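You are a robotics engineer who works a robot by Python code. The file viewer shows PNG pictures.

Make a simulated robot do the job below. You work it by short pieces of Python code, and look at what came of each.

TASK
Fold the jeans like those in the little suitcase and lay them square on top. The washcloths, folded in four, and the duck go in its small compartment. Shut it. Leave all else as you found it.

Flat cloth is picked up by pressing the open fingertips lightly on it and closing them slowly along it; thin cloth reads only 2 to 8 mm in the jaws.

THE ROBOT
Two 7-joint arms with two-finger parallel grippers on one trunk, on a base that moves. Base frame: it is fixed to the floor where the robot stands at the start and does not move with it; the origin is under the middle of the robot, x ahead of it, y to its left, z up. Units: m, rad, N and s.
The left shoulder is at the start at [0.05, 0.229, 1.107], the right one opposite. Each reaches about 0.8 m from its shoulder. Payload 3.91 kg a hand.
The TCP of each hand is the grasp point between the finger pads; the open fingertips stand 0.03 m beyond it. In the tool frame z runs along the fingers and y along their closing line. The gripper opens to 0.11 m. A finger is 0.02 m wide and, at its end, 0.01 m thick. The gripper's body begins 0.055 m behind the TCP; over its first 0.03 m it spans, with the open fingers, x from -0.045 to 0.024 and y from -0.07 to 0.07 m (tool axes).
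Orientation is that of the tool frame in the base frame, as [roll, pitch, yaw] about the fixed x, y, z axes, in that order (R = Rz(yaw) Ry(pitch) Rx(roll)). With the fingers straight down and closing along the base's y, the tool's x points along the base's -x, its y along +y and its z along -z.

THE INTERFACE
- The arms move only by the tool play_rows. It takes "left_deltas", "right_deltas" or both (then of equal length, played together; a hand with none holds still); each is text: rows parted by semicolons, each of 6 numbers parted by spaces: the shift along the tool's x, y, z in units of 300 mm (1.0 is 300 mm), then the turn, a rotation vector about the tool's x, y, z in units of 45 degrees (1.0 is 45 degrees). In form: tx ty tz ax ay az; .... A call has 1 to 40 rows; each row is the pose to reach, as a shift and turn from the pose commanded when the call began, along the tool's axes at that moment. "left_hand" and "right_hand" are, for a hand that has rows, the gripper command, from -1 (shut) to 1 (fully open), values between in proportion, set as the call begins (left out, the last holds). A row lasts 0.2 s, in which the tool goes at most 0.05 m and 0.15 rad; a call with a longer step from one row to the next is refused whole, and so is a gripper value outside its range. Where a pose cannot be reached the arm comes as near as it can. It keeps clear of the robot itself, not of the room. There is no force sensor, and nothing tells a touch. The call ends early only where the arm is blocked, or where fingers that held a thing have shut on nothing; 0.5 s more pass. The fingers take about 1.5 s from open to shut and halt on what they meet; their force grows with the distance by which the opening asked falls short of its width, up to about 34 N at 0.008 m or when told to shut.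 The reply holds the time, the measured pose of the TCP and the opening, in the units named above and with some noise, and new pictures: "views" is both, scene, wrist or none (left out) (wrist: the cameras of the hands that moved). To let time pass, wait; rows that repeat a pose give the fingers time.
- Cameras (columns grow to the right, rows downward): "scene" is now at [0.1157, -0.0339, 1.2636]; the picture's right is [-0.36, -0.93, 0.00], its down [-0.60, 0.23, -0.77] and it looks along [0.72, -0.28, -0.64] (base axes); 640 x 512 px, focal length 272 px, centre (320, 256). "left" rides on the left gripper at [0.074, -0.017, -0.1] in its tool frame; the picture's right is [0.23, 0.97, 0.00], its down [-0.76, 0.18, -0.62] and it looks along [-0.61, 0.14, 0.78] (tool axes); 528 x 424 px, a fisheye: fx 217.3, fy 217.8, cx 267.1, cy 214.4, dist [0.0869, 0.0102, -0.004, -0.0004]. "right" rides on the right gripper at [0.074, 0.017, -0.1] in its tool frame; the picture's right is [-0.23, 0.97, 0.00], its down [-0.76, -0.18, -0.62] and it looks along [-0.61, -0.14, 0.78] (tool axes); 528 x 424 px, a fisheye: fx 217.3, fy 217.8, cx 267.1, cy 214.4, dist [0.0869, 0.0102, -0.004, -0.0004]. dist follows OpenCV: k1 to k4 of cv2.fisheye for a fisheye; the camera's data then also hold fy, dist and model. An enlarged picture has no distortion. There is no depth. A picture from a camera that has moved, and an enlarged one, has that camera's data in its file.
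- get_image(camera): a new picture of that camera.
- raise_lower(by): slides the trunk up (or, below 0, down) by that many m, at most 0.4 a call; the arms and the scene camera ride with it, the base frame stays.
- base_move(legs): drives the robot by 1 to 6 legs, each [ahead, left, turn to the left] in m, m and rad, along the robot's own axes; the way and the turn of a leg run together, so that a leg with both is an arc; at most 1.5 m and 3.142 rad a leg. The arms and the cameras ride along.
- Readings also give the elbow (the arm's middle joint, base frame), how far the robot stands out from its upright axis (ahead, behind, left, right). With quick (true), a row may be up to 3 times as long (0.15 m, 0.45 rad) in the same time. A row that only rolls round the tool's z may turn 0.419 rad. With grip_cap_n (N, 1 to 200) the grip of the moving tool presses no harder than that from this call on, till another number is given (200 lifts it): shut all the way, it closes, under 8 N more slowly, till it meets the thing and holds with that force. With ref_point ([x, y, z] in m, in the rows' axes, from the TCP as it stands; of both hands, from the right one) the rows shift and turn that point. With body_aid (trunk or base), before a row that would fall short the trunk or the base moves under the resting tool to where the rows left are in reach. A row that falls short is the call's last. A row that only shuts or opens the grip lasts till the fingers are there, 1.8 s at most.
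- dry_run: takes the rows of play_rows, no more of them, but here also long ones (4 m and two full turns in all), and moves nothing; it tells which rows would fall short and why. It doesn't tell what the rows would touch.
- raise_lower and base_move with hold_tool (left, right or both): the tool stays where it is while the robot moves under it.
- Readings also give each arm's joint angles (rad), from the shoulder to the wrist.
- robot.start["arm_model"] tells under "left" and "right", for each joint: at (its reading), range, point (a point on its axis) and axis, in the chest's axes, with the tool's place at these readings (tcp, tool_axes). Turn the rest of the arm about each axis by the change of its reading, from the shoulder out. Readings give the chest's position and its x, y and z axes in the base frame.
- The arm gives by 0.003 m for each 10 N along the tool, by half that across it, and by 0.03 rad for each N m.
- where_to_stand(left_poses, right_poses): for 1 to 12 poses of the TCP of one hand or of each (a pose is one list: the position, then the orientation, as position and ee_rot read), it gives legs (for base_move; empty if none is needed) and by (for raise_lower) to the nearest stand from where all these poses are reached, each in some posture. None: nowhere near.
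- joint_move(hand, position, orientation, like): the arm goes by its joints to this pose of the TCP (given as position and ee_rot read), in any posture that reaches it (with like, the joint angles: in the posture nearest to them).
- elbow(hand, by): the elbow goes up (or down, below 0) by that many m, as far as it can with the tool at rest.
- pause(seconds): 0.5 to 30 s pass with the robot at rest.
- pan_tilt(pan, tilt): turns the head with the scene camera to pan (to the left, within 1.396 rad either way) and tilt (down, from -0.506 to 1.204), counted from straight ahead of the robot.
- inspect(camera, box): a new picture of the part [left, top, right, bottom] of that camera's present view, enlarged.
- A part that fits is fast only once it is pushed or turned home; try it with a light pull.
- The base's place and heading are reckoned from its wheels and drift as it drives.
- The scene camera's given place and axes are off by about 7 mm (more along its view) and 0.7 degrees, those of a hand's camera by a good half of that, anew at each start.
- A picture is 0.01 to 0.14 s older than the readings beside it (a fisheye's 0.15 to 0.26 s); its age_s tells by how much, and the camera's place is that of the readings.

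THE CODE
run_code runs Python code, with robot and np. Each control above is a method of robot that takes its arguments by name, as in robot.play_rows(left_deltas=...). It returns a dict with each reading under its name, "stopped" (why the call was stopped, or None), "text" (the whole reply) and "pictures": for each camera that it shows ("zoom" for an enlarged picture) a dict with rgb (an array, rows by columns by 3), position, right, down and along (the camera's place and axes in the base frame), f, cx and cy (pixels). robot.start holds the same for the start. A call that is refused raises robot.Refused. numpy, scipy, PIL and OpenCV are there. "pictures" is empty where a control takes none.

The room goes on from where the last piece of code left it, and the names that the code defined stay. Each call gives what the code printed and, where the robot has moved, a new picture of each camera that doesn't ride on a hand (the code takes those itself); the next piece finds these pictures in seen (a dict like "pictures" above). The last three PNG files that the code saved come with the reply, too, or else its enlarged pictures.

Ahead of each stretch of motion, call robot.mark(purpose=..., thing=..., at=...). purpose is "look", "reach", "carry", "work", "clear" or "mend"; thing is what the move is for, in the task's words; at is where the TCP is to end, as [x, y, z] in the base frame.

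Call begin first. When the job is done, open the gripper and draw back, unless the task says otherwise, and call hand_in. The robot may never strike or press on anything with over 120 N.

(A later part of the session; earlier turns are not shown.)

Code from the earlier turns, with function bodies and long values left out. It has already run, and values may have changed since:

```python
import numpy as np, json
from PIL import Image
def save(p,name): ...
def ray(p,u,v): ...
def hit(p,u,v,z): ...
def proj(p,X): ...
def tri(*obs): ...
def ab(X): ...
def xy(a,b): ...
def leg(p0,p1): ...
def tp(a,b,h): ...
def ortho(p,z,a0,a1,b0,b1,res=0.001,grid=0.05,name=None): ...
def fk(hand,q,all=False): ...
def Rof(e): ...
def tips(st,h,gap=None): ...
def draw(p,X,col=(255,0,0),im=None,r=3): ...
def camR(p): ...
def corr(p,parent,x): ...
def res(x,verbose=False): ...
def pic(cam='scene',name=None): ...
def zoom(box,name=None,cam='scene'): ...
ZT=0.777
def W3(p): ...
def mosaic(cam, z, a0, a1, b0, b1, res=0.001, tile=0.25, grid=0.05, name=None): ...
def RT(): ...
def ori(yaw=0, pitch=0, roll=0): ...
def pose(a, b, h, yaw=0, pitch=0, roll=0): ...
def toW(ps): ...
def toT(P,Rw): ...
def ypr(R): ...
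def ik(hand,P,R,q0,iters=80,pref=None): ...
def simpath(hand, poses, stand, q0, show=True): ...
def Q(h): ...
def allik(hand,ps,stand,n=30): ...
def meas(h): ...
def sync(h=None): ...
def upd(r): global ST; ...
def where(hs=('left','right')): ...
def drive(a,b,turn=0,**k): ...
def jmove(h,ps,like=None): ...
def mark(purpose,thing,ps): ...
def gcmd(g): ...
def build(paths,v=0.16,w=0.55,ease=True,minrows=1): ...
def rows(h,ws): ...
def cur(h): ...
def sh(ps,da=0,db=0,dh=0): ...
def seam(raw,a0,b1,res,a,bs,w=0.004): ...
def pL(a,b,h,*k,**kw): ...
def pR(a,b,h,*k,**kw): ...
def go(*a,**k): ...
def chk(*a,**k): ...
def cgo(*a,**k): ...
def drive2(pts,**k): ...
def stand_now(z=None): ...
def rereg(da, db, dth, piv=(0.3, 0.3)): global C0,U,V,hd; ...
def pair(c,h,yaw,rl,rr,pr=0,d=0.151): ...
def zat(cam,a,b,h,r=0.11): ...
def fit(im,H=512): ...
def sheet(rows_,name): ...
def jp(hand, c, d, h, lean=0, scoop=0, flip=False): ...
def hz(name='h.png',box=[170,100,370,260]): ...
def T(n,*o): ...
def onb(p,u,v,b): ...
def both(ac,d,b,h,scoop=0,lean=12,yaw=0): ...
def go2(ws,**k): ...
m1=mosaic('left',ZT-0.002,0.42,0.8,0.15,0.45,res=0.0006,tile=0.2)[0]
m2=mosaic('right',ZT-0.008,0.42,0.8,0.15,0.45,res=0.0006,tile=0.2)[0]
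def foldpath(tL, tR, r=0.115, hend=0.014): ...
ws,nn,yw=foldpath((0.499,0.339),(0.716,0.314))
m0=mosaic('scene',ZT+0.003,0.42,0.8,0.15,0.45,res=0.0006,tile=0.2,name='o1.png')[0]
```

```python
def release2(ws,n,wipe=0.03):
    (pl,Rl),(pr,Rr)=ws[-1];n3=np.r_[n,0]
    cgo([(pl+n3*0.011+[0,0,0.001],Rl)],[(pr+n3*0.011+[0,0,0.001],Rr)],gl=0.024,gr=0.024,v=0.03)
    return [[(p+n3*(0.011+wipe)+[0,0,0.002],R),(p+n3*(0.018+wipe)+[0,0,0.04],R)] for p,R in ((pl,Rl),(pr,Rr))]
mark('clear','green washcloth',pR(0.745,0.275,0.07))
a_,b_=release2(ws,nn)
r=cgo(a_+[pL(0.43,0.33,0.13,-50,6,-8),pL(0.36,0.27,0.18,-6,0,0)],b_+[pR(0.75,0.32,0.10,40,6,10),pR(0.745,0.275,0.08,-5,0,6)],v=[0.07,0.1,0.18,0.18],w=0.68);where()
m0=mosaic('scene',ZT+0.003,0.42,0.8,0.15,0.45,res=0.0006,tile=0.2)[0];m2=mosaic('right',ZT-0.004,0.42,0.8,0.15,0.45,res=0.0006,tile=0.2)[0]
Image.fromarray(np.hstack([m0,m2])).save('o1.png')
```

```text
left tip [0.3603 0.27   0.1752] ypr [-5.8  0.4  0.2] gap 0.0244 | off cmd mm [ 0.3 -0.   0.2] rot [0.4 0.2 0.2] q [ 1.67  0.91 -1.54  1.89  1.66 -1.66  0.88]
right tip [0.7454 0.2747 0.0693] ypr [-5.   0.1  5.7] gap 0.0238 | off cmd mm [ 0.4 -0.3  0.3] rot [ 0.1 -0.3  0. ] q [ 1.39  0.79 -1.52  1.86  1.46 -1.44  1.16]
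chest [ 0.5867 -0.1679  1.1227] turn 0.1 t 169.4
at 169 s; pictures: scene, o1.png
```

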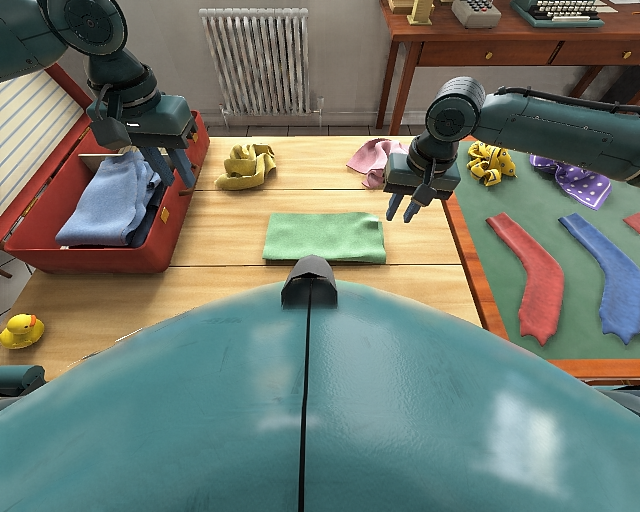

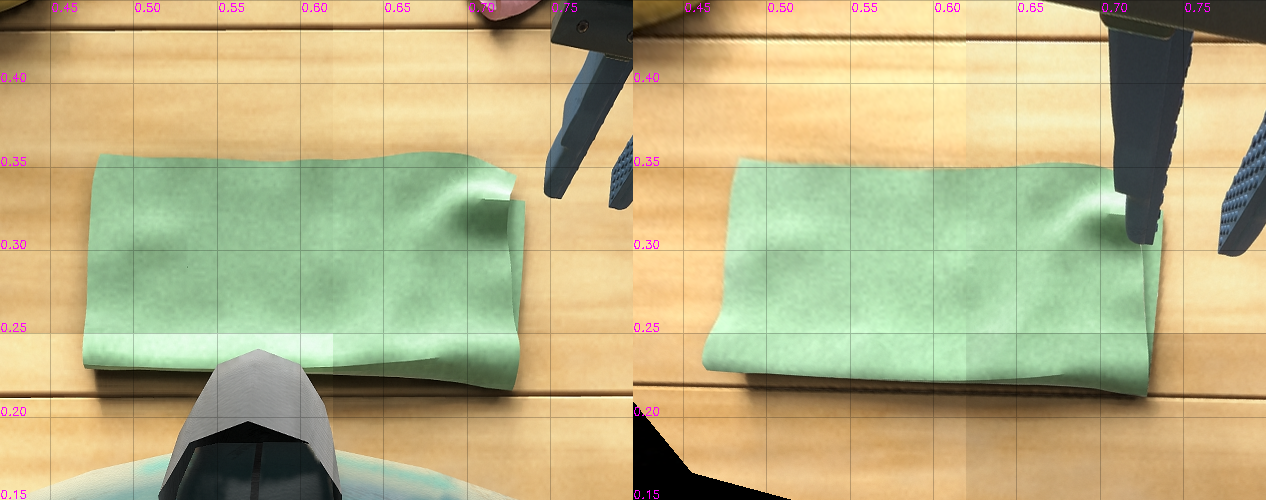

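```python
def dirv(d): return np.array([np.cos(np.radians(d)),np.sin(np.radians(d))])
def jplan(hand,e,d,bite=0.036,out=0.008,t=0.005,lean=0,flip=False,press=0.0015,gend=0.005):
    # e: point on the edge; returns (gap,pose) for the landing and two closing steps; the inner fingertip stays put
    n=dirv(d);e=np.array(e);inner=e+n*bite;g0=bite+out;res=[]
    for g,sc in ((g0,np.degrees(np.arcsin(0.8*t/g0))),(g0/2,min(22,np.degrees(np.arcsin(0.7*t/(g0/2))))),(gend,min(28,np.degrees(np.arcsin(0.7*t/(g0/2)))+4))):
        c=inner-n*g/2*np.cos(np.radians(sc));h=t-g/2*np.sin(np.radians(sc))-press+0.01*abs(np.sin(np.radians(lean)))
        res.append((g,jp(hand,c,d,h,lean,sc,flip)))
    return res
def one(hand,path,g=None,**k):
    return cgo(L=path,gl=g,**k) if hand=='left' else cgo(R=path,gr=g,**k)
def jland(hand,J,via=[]):
    one(hand,via+[sh(J[0][1],dh=0.025),J[0][1]],J[0][0],v=[0.16]*len(via)+[0.11,0.04],w=0.68);where([hand])
def jclose(hand,J,dh=0):
    one(hand,[sh(J[1][1],dh=dh)],J[1][0],v=0.04);one(hand,[sh(J[2][1],dh=dh)],0.0,v=0.04,hold=2);where([hand])
J=jplan('right',(0.732,0.279),177,bite=0.038,flip=True)
mark('reach','green washcloth',J[0][1]);jland('right',J)
zoom([170,100,370,260],'r.png','right');
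```

```text
right tip [ 0.7166  0.28   -0.0064] ypr [-2.9  0.1  5. ] gap 0.0456 | off cmd mm [-0.3  0.3  3.1] rot [0.1 0.  0.1] q [ 1.28  0.66 -1.61  1.73  1.34 -1.31  1.14]
chest [ 0.5868 -0.1683  1.1228] turn 0.1 t 170.8
at 171 s; pictures: scene, r.png
```

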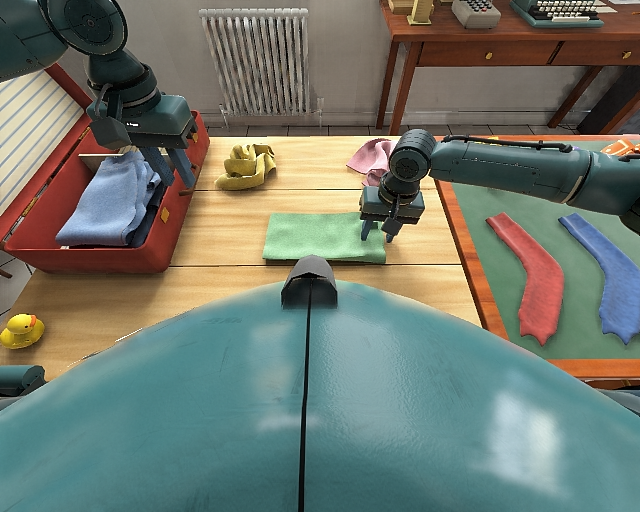

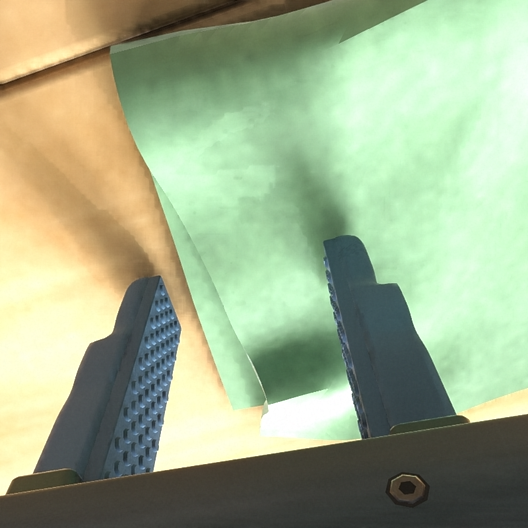

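```python
mark('work','green washcloth',pR(0.51,0.29,0.02))
jclose('right',J,0.001)
z1=zoom([170,100,370,260],None,'right')
n=dirv(177);c0_=np.array([0.732,0.279])+n*0.035
def arc(hand,c,d,D,flip,hend=0.02,sc0=20,sc1=-25,lean=0):
    n=dirv(d);r=D/2
    return [jp(hand,c+n*r*(1-np.cos(t)),d,max(hend*t/np.pi,0)*(1-np.sin(t))+r*0.95*np.sin(t),lean,sc0+(sc1-sc0)*t/np.pi,flip) for t in np.radians([25,60,90,120,152,180])]
A=arc('right',c0_,177,0.258-0.07+0.008,True)
one('right',A[:3],v=0.1);where(['right'])
z2=zoom([130,60,410,280],None,'right');zs=zoom([250,130,400,280]);sheet([[z1,z2,zs]],'r.png')
```

```text
right tip [ 0.6968  0.2814 -0.0051] ypr [-2.9  0.3 12.9] gap 0.0074 | off cmd mm [0.3 0.5 1.9] rot [0.3 0.2 0.1] q [ 1.23  0.69 -1.57  1.74  1.37 -1.21  1.1 ]
chest [ 0.5867 -0.168   1.1226] turn 0.1 t 172.5
right tip [0.5993 0.2859 0.0826] ypr [-2.9  0.1 -2.6] gap 0.0068 | off cmd mm [ 0.1 -0.1  0.5] rot [ 0.1 -0.1  0.1] q [ 1.47  0.25 -1.57  1.55  1.46 -1.58  1.35]
chest [ 0.5868 -0.1678  1.1224] turn 0.1 t 174.6
at 175 s; pictures: scene, r.png
```

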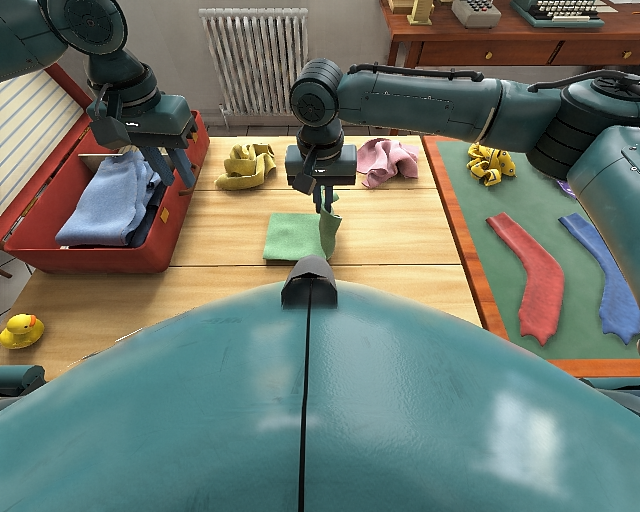

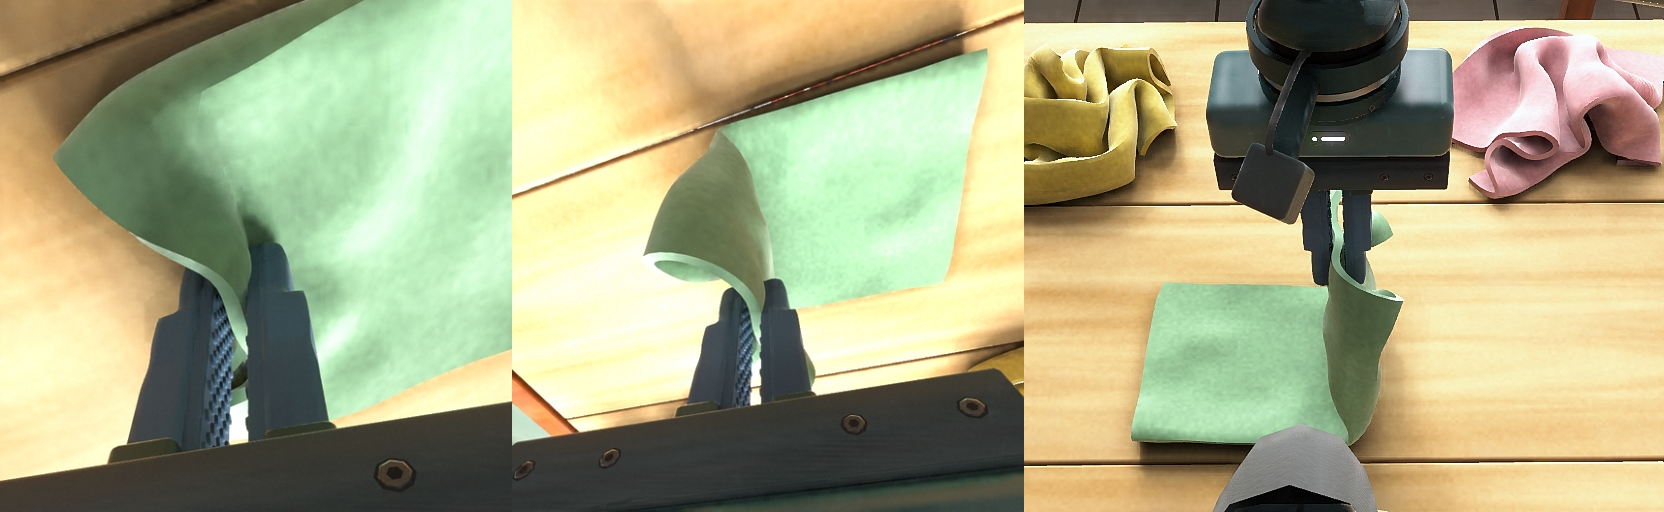

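```python
A=arc('right',c0_,177,0.258-0.07+0.006,True,sc1=-18)
print([p[0] for p in A])
Lw=[pL(0.29,0.22,0.19,-5),pL(0.235,0.19,0.19,-4),pL(0.22,0.18,0.19,-3)]
r=cgo(Lw,A[3:],v=[0.13,0.12,0.06]);where()
z2=zoom([130,60,410,280],None,'right');zs=zoom([230,130,380,280]);sheet([[z2,zs]],'r.png')
```

```text
[array([0.688 , 0.2813, 0.0295]), array([0.6486, 0.2834, 0.0697]), array([0.6002, 0.2859, 0.0811]), array([0.5517, 0.2884, 0.0706]), array([0.5147, 0.2904, 0.0412]), array([0.5033, 0.291 , 0.009 ])]
left tip [0.2201 0.1806 0.1855] ypr [-3.1  0.1 -0. ] gap 0.0244 | off cmd mm [0.1 0.6 0.5] rot [ 0.1 -0.  -0.1] q [ 1.68  1.45 -1.47  2.12  1.69 -1.74  0.62]
right tip [0.5032 0.291  0.0096] ypr [ -2.9  -0.  -17.8] gap 0.0070 | off cmd mm [-0.1 -0.   0.6] rot [0.  0.2 0.1] q [ 1.36 -0.32 -1.74  0.83  1.39 -1.66  1.24]
chest [ 0.5866 -0.1678  1.123 ] turn 0.1 t 177.0
at 177 s; pictures: scene, r.png
```

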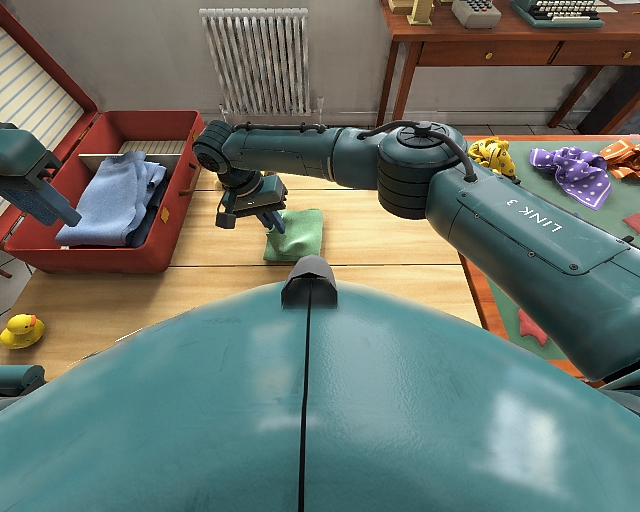

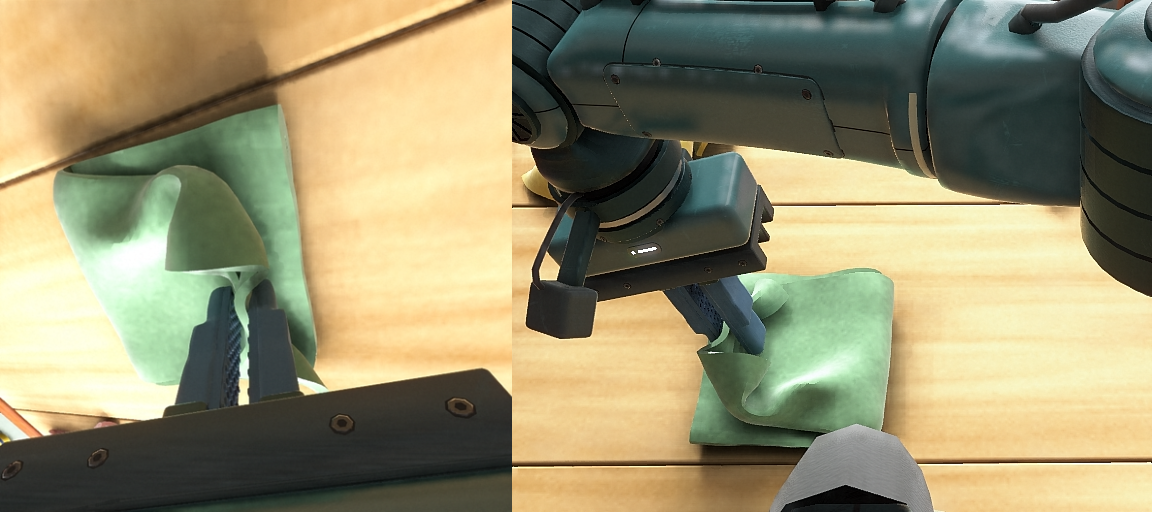

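```python
mark('clear','green washcloth',pR(0.66,0.3,0.14))
e_=A[-1][0][:2]
one('right',[jp('right',e_+n*0.009,177,0.02,0,-14,True)],0.024,v=0.03)
r=cgo(R=[jp('right',e_+n*0.045,177,0.019,0,-4,True),jp('right',e_+n*0.052,177,0.05,0,0,True),pR(0.55,0.30,0.12,-2),pR(0.66,0.32,0.14,0)],v=[0.07,0.1,0.18,0.18]);where()
m0=mosaic('scene',ZT+0.008,0.42,0.68,0.18,0.42,res=0.0005,tile=0.2)[0];m2=mosaic('right',ZT,0.42,0.68,0.18,0.42,res=0.0005,tile=0.2)[0]
sheet([[m0,m2,zat('scene',0.54,0.29,0,0.09)]],'o1.png')
```

```text
left tip [0.2202 0.1806 0.1854] ypr [-3.   0.1 -0. ] gap 0.0244 | off cmd mm [0.2 0.6 0.4] rot [ 0.1 -0.   0. ] q [ 1.68  1.45 -1.47  2.12  1.69 -1.74  0.62]
right tip [0.6597 0.3195 0.1295] ypr [0.2 0.  0.3] gap 0.0240 | off cmd mm [-0.3 -0.5  0.5] rot [-0.   0.3  0.2] q [ 1.54  0.42 -1.51  1.55  1.54 -1.61  1.13]
chest [ 0.5867 -0.1677  1.122 ] turn 0.1 t 180.5
at 181 s; pictures: scene, o1.png
```

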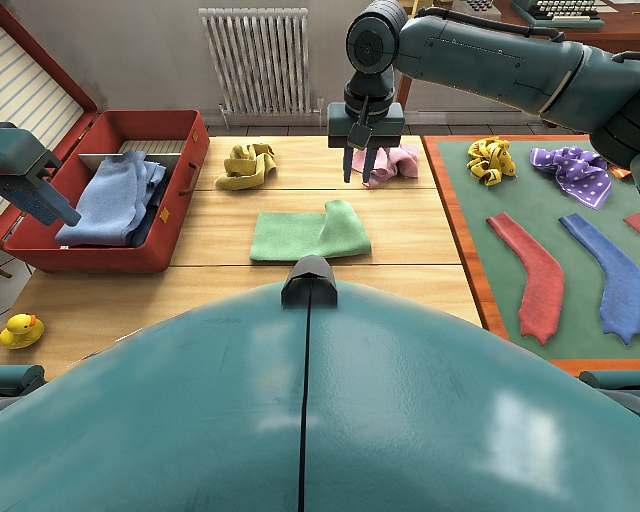

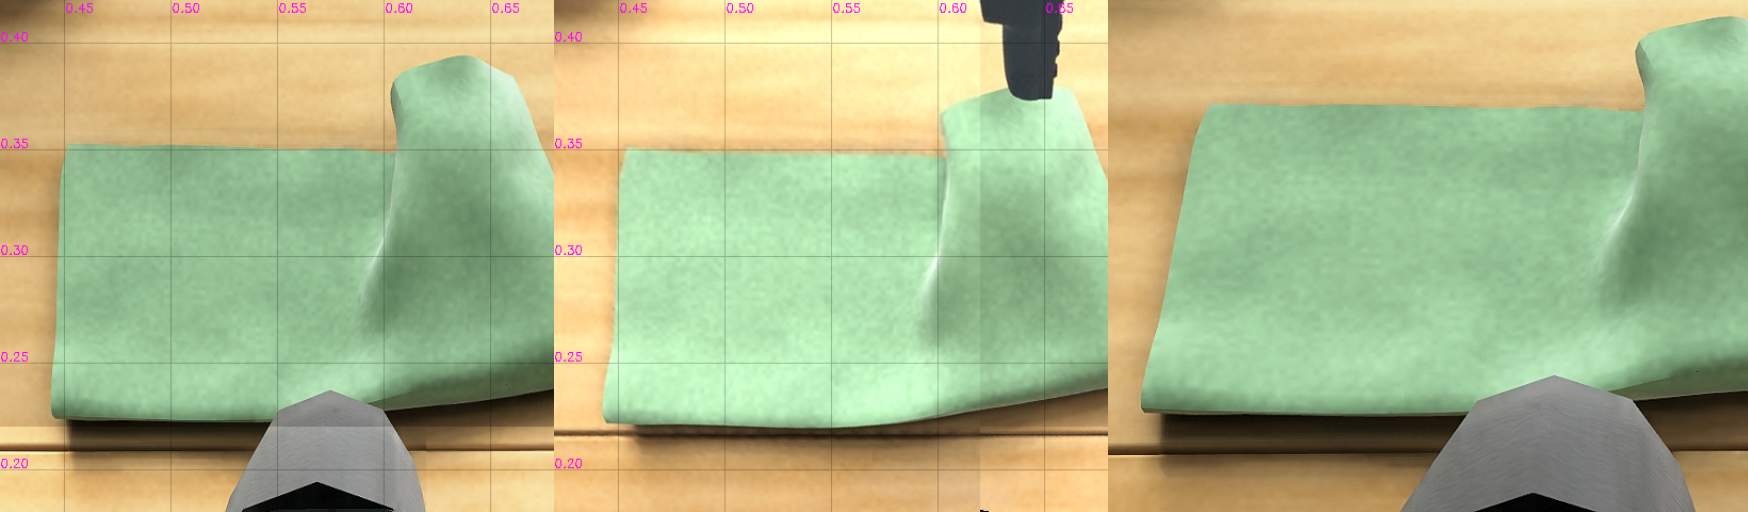

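```python
m0=mosaic('scene',ZT+0.005,0.42,0.76,0.18,0.44,res=0.0005,tile=0.2)[0];m2=mosaic('right',ZT,0.42,0.76,0.18,0.44,res=0.0005,tile=0.2)[0]
sheet([[m0,m2],[zat('scene',0.65,0.31,0,0.08),zat('right',0.65,0.31,0,0.07)['rgb'][::-1,::-1],zat('left',0.6,0.3,0,0.13)['rgb'][::-1,::-1]]],'o1.png')
```

```text
at 181 s; pictures: o1.png
```

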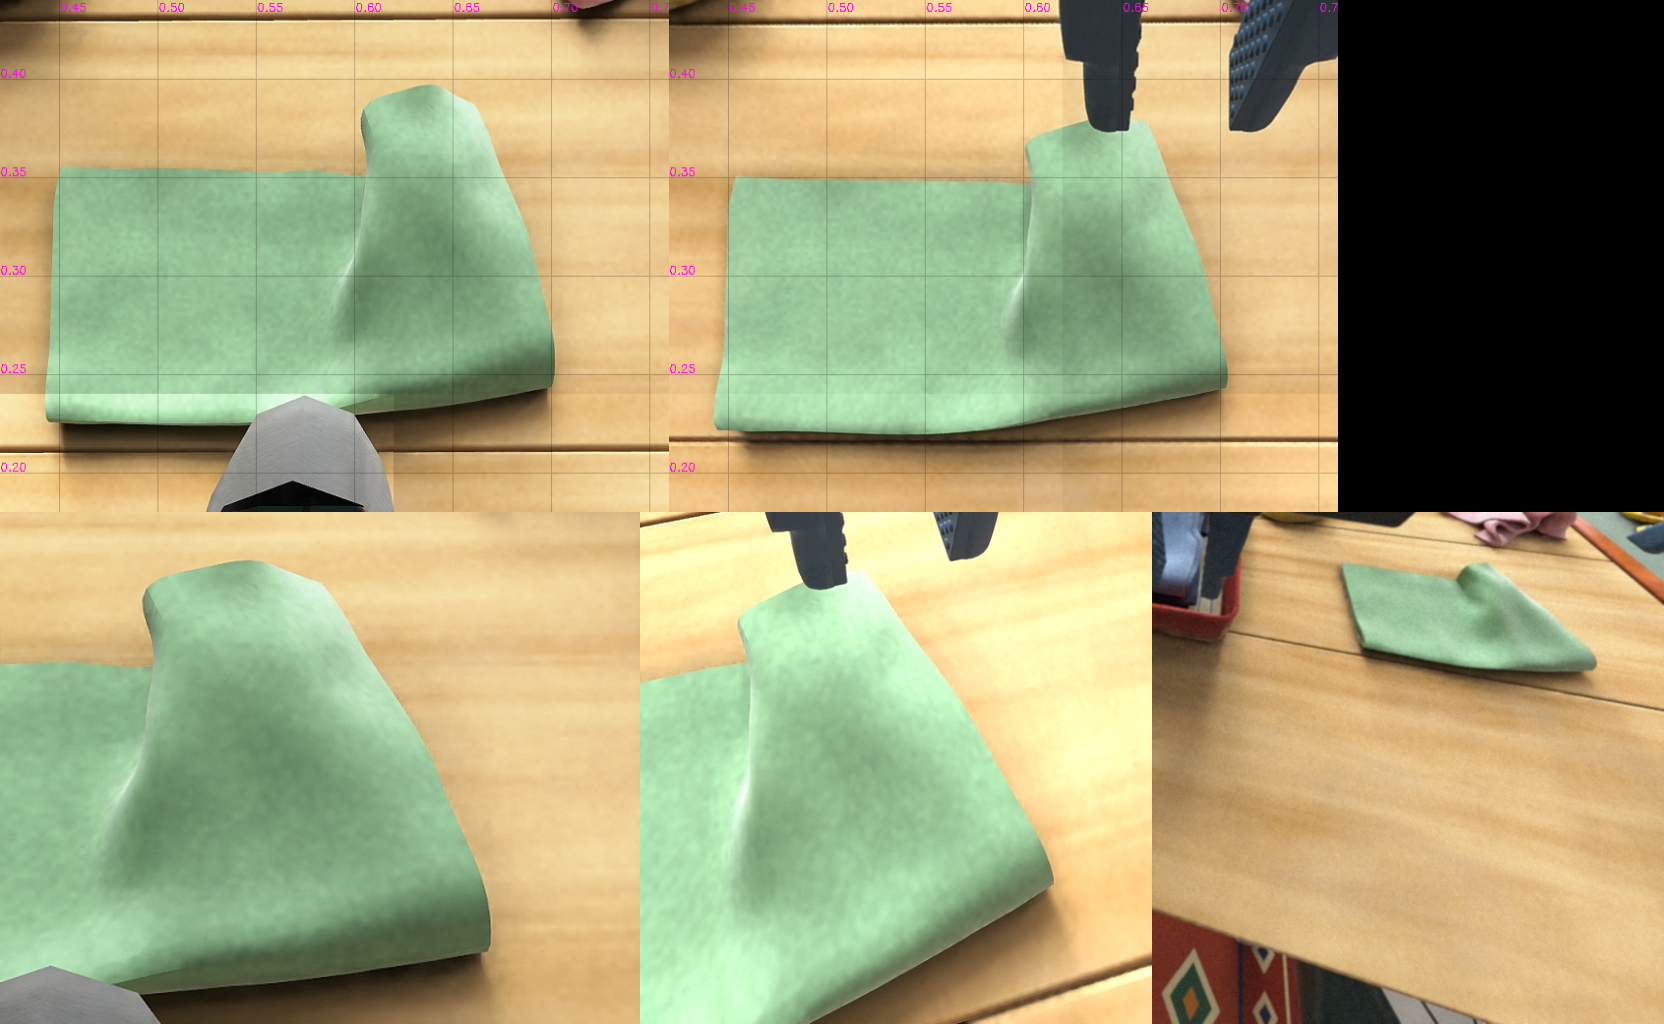

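```python
J=jplan('left',(0.684,0.312),195,bite=0.03,t=0.006)
mark('mend','green washcloth',J[0][1])
n=dirv(180)
A=arc('left',np.array([0.704-0.028,0.289]),180,0.256-0.056+0.004,False,sc0=15,sc1=-48)
simpath('left',[J[0][1],J[2][1]]+A,stand_now(),Q('left'))
r=cgo([pL(0.45,0.26,0.15,6),sh(J[0][1],-0.01,0,0.07)],[pR(0.80,0.29,0.18),pR(0.92,0.26,0.19)],gl=J[0][0],gr=0.04,v=0.2);where()
m2=mosaic('left',ZT+0.002,0.56,0.76,0.2,0.42,res=0.0004,tile=0.2,name='o1.png')[0]
```

```text
l [ 0.6732  0.3091 -0.0029] [15.  0.  7.] err 0.0000 [ 1.35 -0.22 -1.69  0.89  1.42 -1.5   1.39] elb [0.44 0.17 0.28]
l [ 0.6573  0.3049 -0.0012] [15.  0. 17.] err 0.0002 [ 1.34 -0.32 -1.73  0.73  1.42 -1.63  1.33] elb [0.47 0.16 0.28]
l [0.6664 0.289  0.0376] [-0.  0.  6.] err 0.0000 [ 1.43 -0.11 -1.67  1.15  1.44 -1.54  1.28] elb [0.41 0.18 0.3 ]
l [0.625  0.289  0.0798] [-0.  0. -6.] err 0.0000 [ 1.45  0.19 -1.57  1.48  1.49 -1.44  1.29] elb [0.32 0.19 0.31]
l [0.574  0.289  0.0919] [ -0.   0. -16.] err 0.0000 [ 1.41  0.46 -1.49  1.68  1.53 -1.32  1.2 ] elb [0.24 0.16 0.3 ]
l [0.523  0.289  0.0807] [ -0.   0. -27.] err 0.0000 [ 1.29  0.7  -1.42  1.77  1.6  -1.17  1.  ] elb [0.17 0.12 0.28]
l [0.4839 0.289  0.0495] [ -0.   0. -38.] err 0.0000 [ 1.11  0.86 -1.35  1.73  1.76 -1.01  0.69] elb [0.14 0.08 0.25]
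l [0.472 0.289 0.015] [ -0.   0. -48.] err 0.0000 [ 0.94  0.88 -1.28  1.62  1.95 -0.92  0.38] elb [0.13 0.06 0.23]
left tip [0.6634 0.3085 0.0672] ypr [14.8 -0.1  7.4] gap 0.0384 | off cmd mm [ 0.1 -0.6  0.1] rot [-0.1  0.1 -0.2] q [ 1.5  -0.15 -1.68  1.03  1.55 -1.58  1.44]
right tip [0.9204 0.2603 0.1791] ypr [ 0.1  0.1 -0.1] gap 0.0400 | off cmd mm [0.4 0.3 0.1] rot [ 0.1 -0.1  0.1] q [ 1.61  1.18 -1.44  1.87  1.63 -1.72  0.69]
chest [ 0.5864 -0.1678  1.1211] turn 0.1 t 183.5
at 183 s; pictures: scene, o1.png
```

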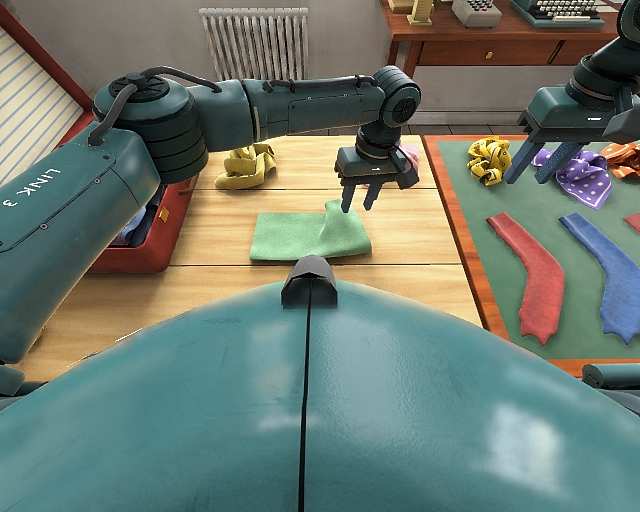

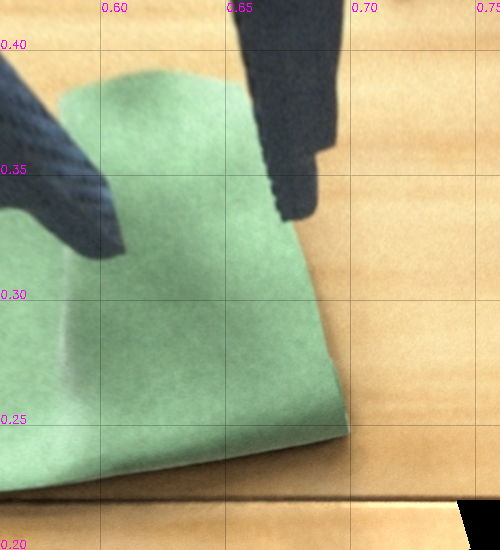

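```python
zr=zat('right',0.66,0.31,0,0.07)
jland('left',J)
z1=zoom([170,100,370,260],None,'left');zr2=zat('right',0.66,0.31,0,0.07)
sheet([[zr['rgb'][::-1,::-1],z1,zr2['rgb'][::-1,::-1]]],'r.png')
```

```text
left tip [ 0.6733  0.3091 -0.001 ] ypr [14.8  0.   7.5] gap 0.0384 | off cmd mm [0.1 0.  1.9] rot [-0.1  0.2 -0.2] q [ 1.38 -0.22 -1.75  0.88  1.49 -1.47  1.39]
chest [ 0.5865 -0.1679  1.123 ] turn 0.1 t 185.0
at 185 s; pictures: scene, r.png
```

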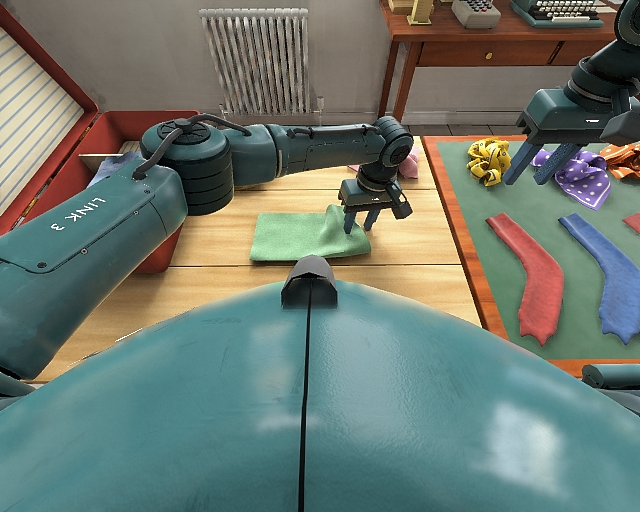

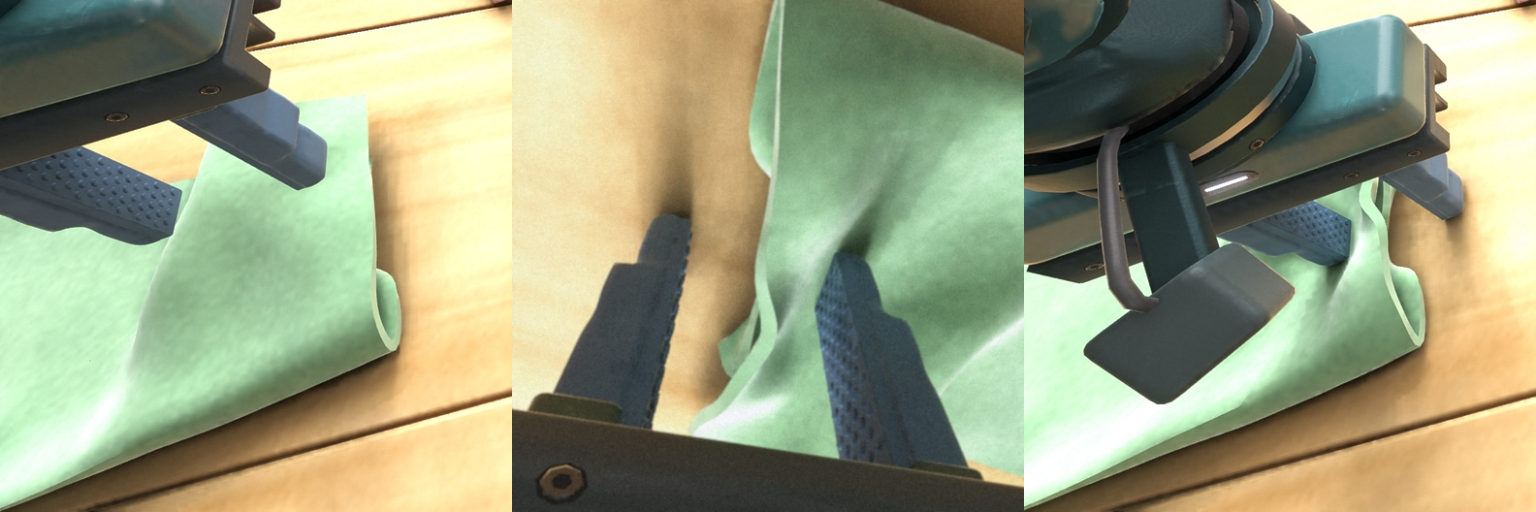

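```python
jclose('left',J)
z1=zoom([170,100,370,260],None,'left')
one('left',[jp('left',(0.668,0.297),187,0.04,0,14),jp('left',(0.635,0.29),181,0.088,0,0),jp('left',(0.59,0.289),180,0.112,0,-12)],v=0.09);where(['left'])
z2=zoom([130,60,410,280],None,'left');zs=zoom([240,130,390,280]);zr=zat('right',0.58,0.29,0.04,0.1);sheet([[z1,z2],[zs,zr['rgb'][::-1,::-1]]],'r.png')
```

```text
left tip [0.658  0.3049 0.    ] ypr [14.7  0.  16.6] gap 0.0064 | off cmd mm [0.6 0.  1.3] rot [ 0.  -0.2 -0.3] q [ 1.37 -0.32 -1.79  0.73  1.49 -1.61  1.33]
chest [ 0.5866 -0.1679  1.1229] turn 0.1 t 186.7
left tip [0.5902 0.2888 0.1078] ypr [ -0.3   0.2 -11.7] gap 0.0062 | off cmd mm [ 0.2 -0.2  0.8] rot [ 0.2  0.3 -0.3] q [ 1.5   0.36 -1.54  1.63  1.56 -1.38  1.25]
chest [ 0.5868 -0.168   1.122 ] turn 0.1 t 189.0
at 189 s; pictures: scene, r.png
```

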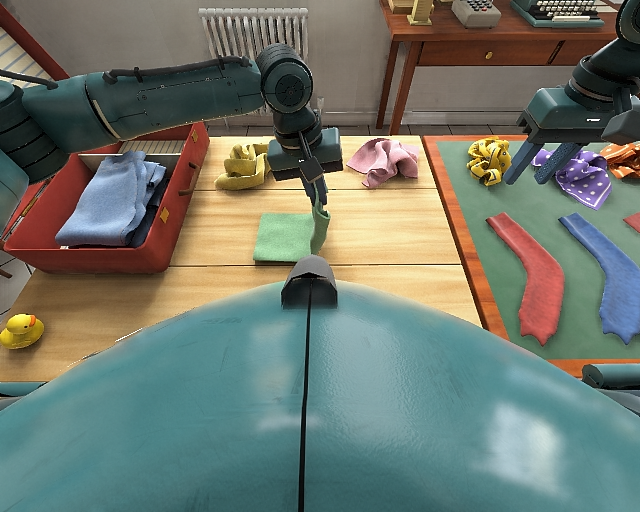

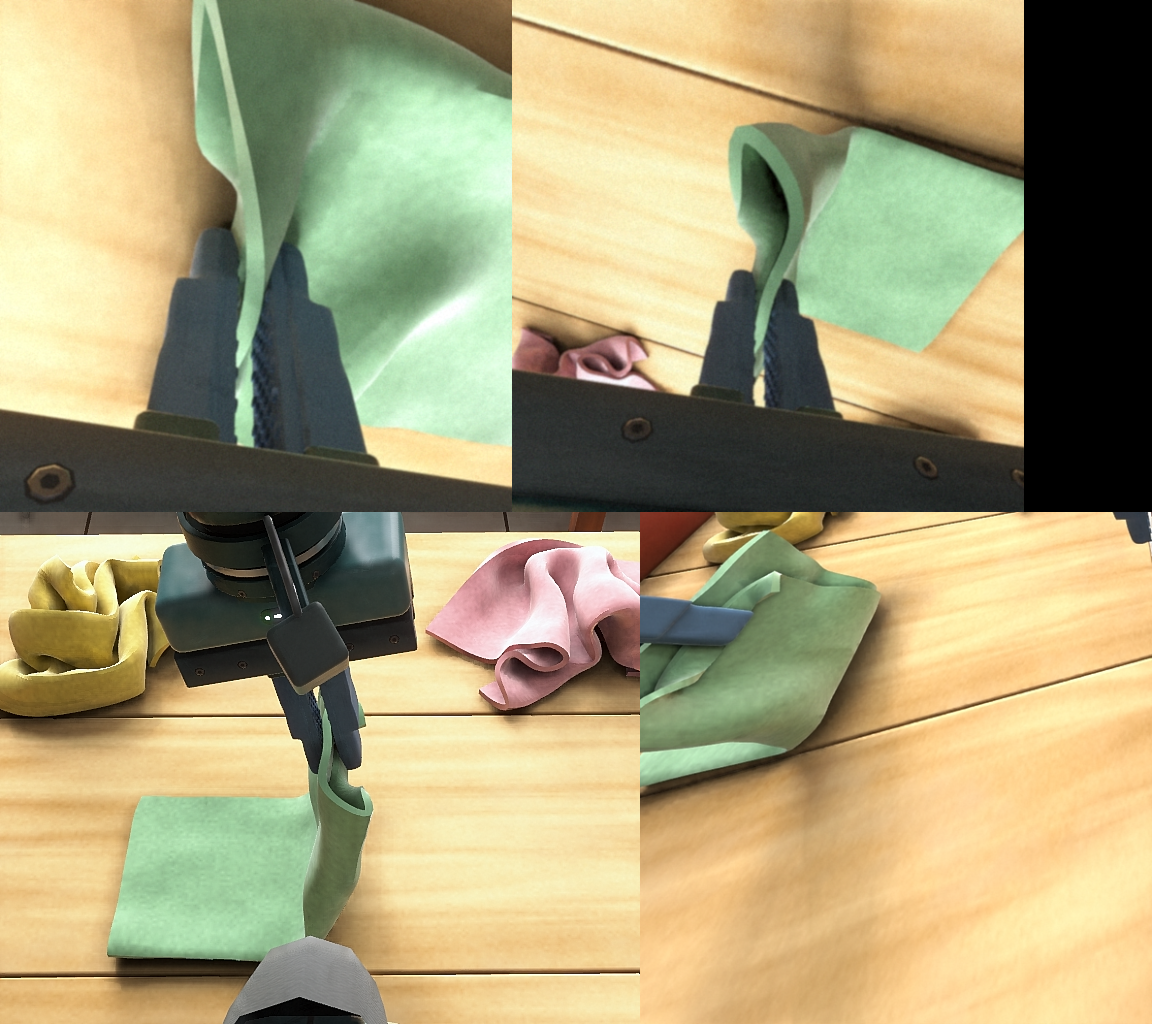

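```python
print(ab(hit(zs,108,445,ZT+0.005)),ab(hit(zs,141,286,ZT+0.003)))
Aend=[jp('left',(0.53,0.289),180,0.088,0,-28),jp('left',(0.495,0.289),180,0.055,0,-40),jp('left',(0.483,0.289),180,0.026,0,-48)]
one('left',Aend,v=[0.11,0.1,0.06]);where(['left'])
z2=zoom([130,60,410,280],None,'left');zs=zoom([210,150,360,280]);sheet([[z2,zs]],'r.png')
```

```text
[0.4515 0.2245 0.782 ] [0.4575 0.354  0.78  ]
left tip [0.4831 0.2893 0.021 ] ypr [  0.1   0.2 -48. ] gap 0.0062 | off cmd mm [0.1 0.3 0. ] rot [0.2 0.  0.1] q [ 0.98  0.87 -1.32  1.64  1.94 -0.9   0.42]
chest [ 0.5867 -0.1679  1.1228] turn 0.1 t 191.4
at 191 s; pictures: scene, r.png
```

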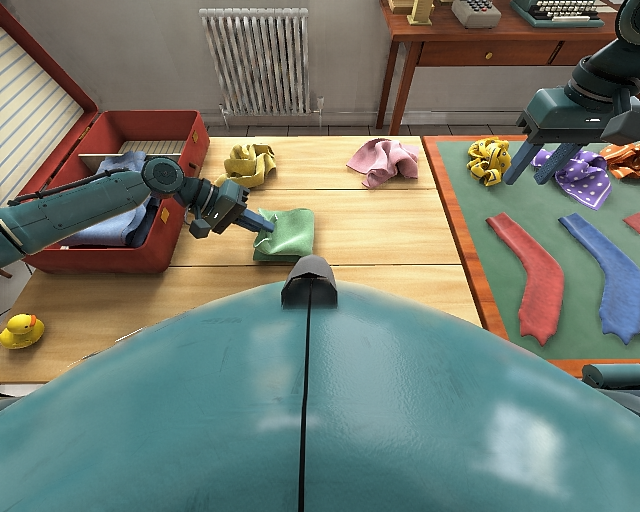

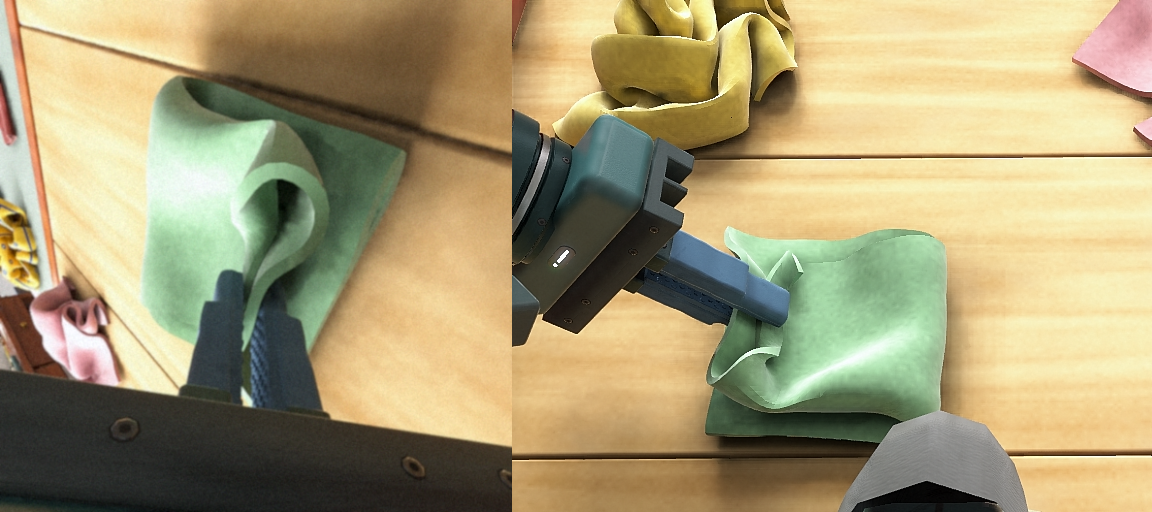

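```python
mark('clear','green washcloth',jp('left',(0.44,0.289),180,0.07,0,-35))
one('left',[jp('left',(0.496,0.289),180,0.041,0,-48)],0.05,v=0.04,hold=1)
zs1=zoom([210,150,360,280])
one('left',[jp('left',(0.45,0.289),180,0.05,0,-45),jp('left',(0.435,0.289),180,0.075,0,-32)],v=0.08);where(['left'])
z2=zoom([130,60,410,280],None,'left');zs=zoom([210,150,360,280]);sheet([[zs1,z2,zs]],'r.png')
```

```text
left tip [0.4347 0.2889 0.0706] ypr [ -0.1   0.2 -32.1] gap 0.0500 | off cmd mm [-0.3 -0.1  0.6] rot [ 0.2 -0.1 -0.1] q [ 1.21  0.95 -1.38  1.76  1.77 -1.12  0.69]
chest [ 0.5866 -0.1677  1.1233] turn 0.1 t 193.7
at 194 s; pictures: scene, r.png
```

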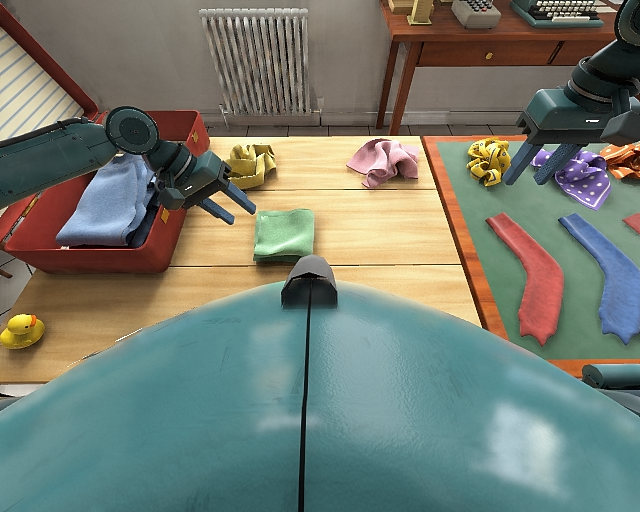

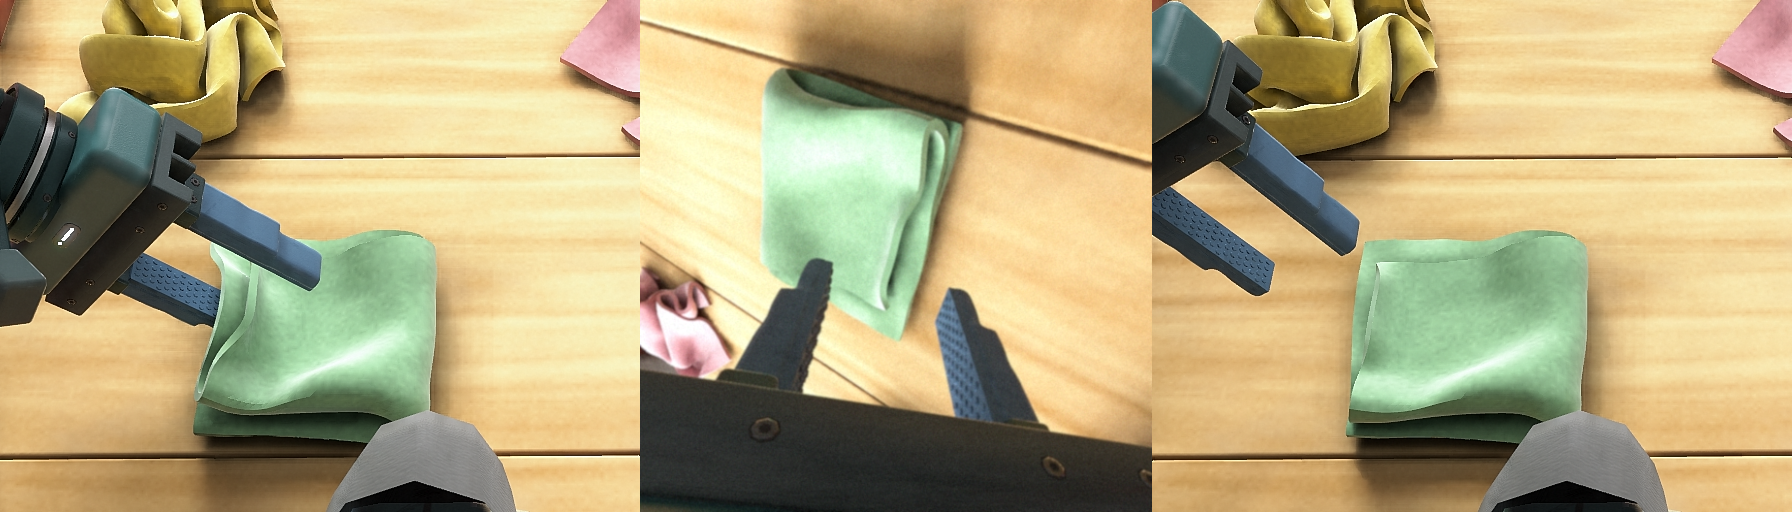

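```python
J=jplan('left',(0.454,0.289),0,bite=0.043,out=0.009,t=0.012,flip=True,gend=0.01)
print([(round(g,3),p[0],ypr(p[1]).round(0)) for g,p in J])
mark('reach','green washcloth',J[0][1])
one('left',[sh(J[0][1],-0.004,0,0.04),J[0][1]],J[0][0],v=[0.1,0.05]);where(['left'])
z1=zoom([150,80,390,270],None,'left');zs=zoom([210,170,340,280]);sheet([[z1,zs]],'r.png')
```

```text
[(0.052, array([0.4714, 0.289 , 0.0007]), array([ -0.,   0., -11.])), (0.026, array([0.4847, 0.289 , 0.0013]), array([ -0.,   0., -19.])), (0.01, array([0.4924, 0.289 , 0.0036]), array([ -0.,   0., -23.]))]
left tip [0.472  0.2894 0.0027] ypr [ -0.3   0.  -10.9] gap 0.0502 | off cmd mm [0.5 0.4 2. ] rot [-0.  -0.3 -0.3] q [ 1.28  0.66 -1.58  1.7   1.41 -1.25  1.03]
chest [ 0.5867 -0.168   1.1232] turn 0.1 t 195.9
at 196 s; pictures: scene, r.png
```

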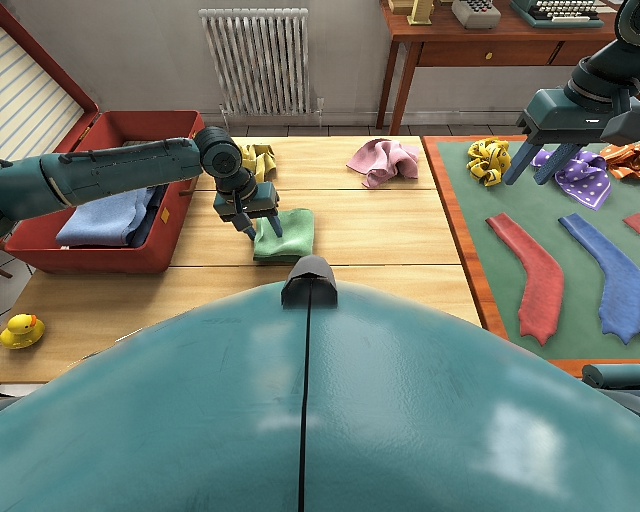

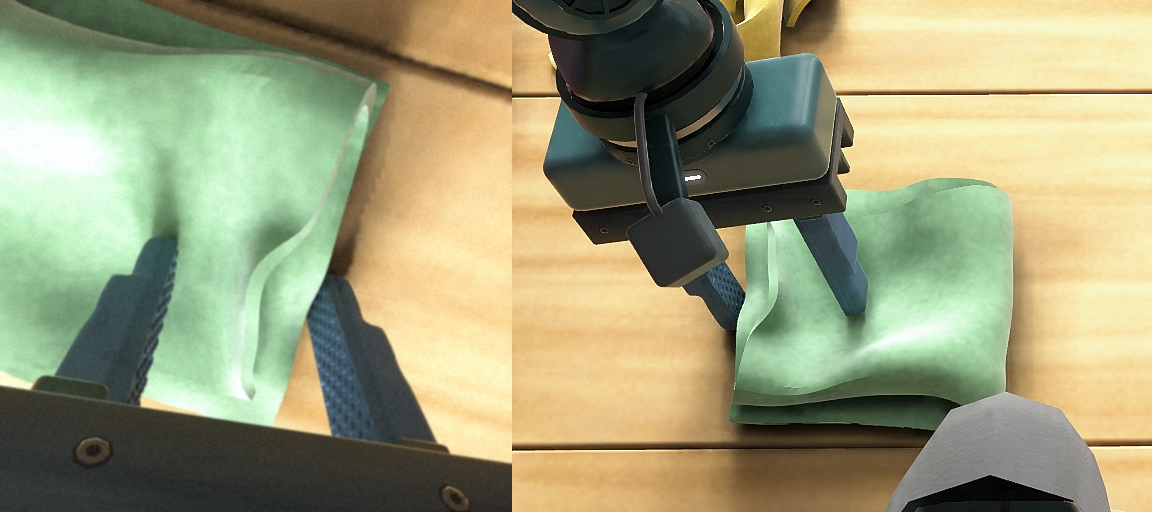

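```python
mark('carry','green washcloth',jp('left',(0.19,0.537),90,0.035,0,20,True))
jclose('left',J)
one('left',[jp('left',(0.505,0.29),0,0.05,0,24,True),jp('left',(0.50,0.32),20,0.14,0,26,True),jp('left',(0.45,0.37),55,0.19,0,28,True)],v=[0.08,0.13,0.16],w=0.68);where(['left'])
z1=zoom([130,40,410,280],None,'left');zs=zat('scene',0.47,0.39,0.15,0.1);zr=zat('right',0.47,0.39,0.15,0.1);sheet([[z1,zs,zr['rgb'][::-1,::-1]]],'r.png')
P_=[jp('left',(0.19,0.56),90,0.17,0,35,True),jp('left',(0.19,0.565),90,0.085,0,32,True),jp('left',(0.19,0.537),90,0.035,0,22,True),jp('left',(0.19,0.55),90,0.042,0,22,True)]
for st_ in [(0.42,-0.172,1.12),(0.42,-0.172,1.08),(0.38,-0.172,1.08)]:
    simpath('left',P_,st_,Q('left'))
```

```text
left tip [0.4922 0.2904 0.008 ] ypr [  0.1   0.5 -22.8] gap 0.0138 | off cmd mm [-0.2  1.4  4.5] rot [0.5 0.1 0.1] q [ 1.2   0.72 -1.5   1.7   1.5  -1.1   0.93]
chest [ 0.5865 -0.1683  1.1232] turn 0.1 t 198.0
left tip [0.4504 0.3705 0.1854] ypr [ 55.1   0.1 -28.1] gap 0.0122 | off cmd mm [0.4 0.5 0.4] rot [0.2 0.  0.1] q [ 1.51  0.79 -1.38  1.82  1.36 -1.27  1.99]
chest [ 0.5868 -0.1677  1.1223] turn 0.1 t 200.9
l [0.19  0.56  0.165] [ 90.   0. -35.] err 0.0001 [ 1.5   0.48 -1.4   0.99  1.13 -1.11  2.13] elb [0.06 0.16 0.33]
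l [0.19  0.565 0.08 ] [ 90.   0. -32.] err 0.0000 [ 1.38  0.4  -1.42  0.82  1.13 -1.    2.06] elb [0.09 0.17 0.29]
l [0.19  0.537 0.03 ] [ 90.   0. -22.] err 0.0000 [ 1.33  0.34 -1.41  0.7   1.22 -1.09  1.97] elb [0.11 0.17 0.28]
l [0.19  0.55  0.037] [ 90.   0. -22.] err 0.0000 [ 1.35  0.26 -1.39  0.54  1.24 -1.08  1.88] elb [0.13 0.18 0.28]
l [0.19  0.56  0.165] [ 90.   0. -35.] err 0.0001 [ 1.56  0.48 -1.39  0.98  1.17 -1.18  2.1 ] elb [0.07 0.16 0.3 ]
l [0.19  0.565 0.08 ] [ 90.   0. -32.] err 0.0000 [ 1.44  0.42 -1.41  0.86  1.16 -1.07  2.06] elb [0.08 0.17 0.27]
l [0.19  0.537 0.03 ] [ 90.   0. -22.] err 0.0000 [ 1.39  0.37 -1.41  0.77  1.23 -1.16  1.99] elb [0.1  0.17 0.25]
l [0.19  0.55  0.037] [ 90.   0. -22.] err 0.0000 [ 1.41  0.3  -1.39  0.62  1.25 -1.16  1.91] elb [0.12 0.18 0.26]
l [0.19  0.56  0.165] [ 90.   0. -35.] err 0.0001 [ 1.57  0.4  -1.4   0.97  1.14 -1.19  2.17] elb [0.05 0.17 0.31]
l [0.19  0.565 0.08 ] [ 90.   0. -32.] err 0.0000 [ 1.45  0.34 -1.42  0.84  1.13 -1.09  2.13] elb [0.07 0.17 0.27]
l [0.19  0.537 0.03 ] [ 90.   0. -22.] err 0.0000 [ 1.4   0.3  -1.42  0.75  1.21 -1.17  2.06] elb [0.08 0.18 0.25]
l [0.19  0.55  0.037] [ 90.   0. -22.] err 0.0000 [ 1.42  0.23 -1.4   0.61  1.23 -1.17  1.97] elb [0.1  0.18 0.26]
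at 201 s; pictures: scene, r.png
```

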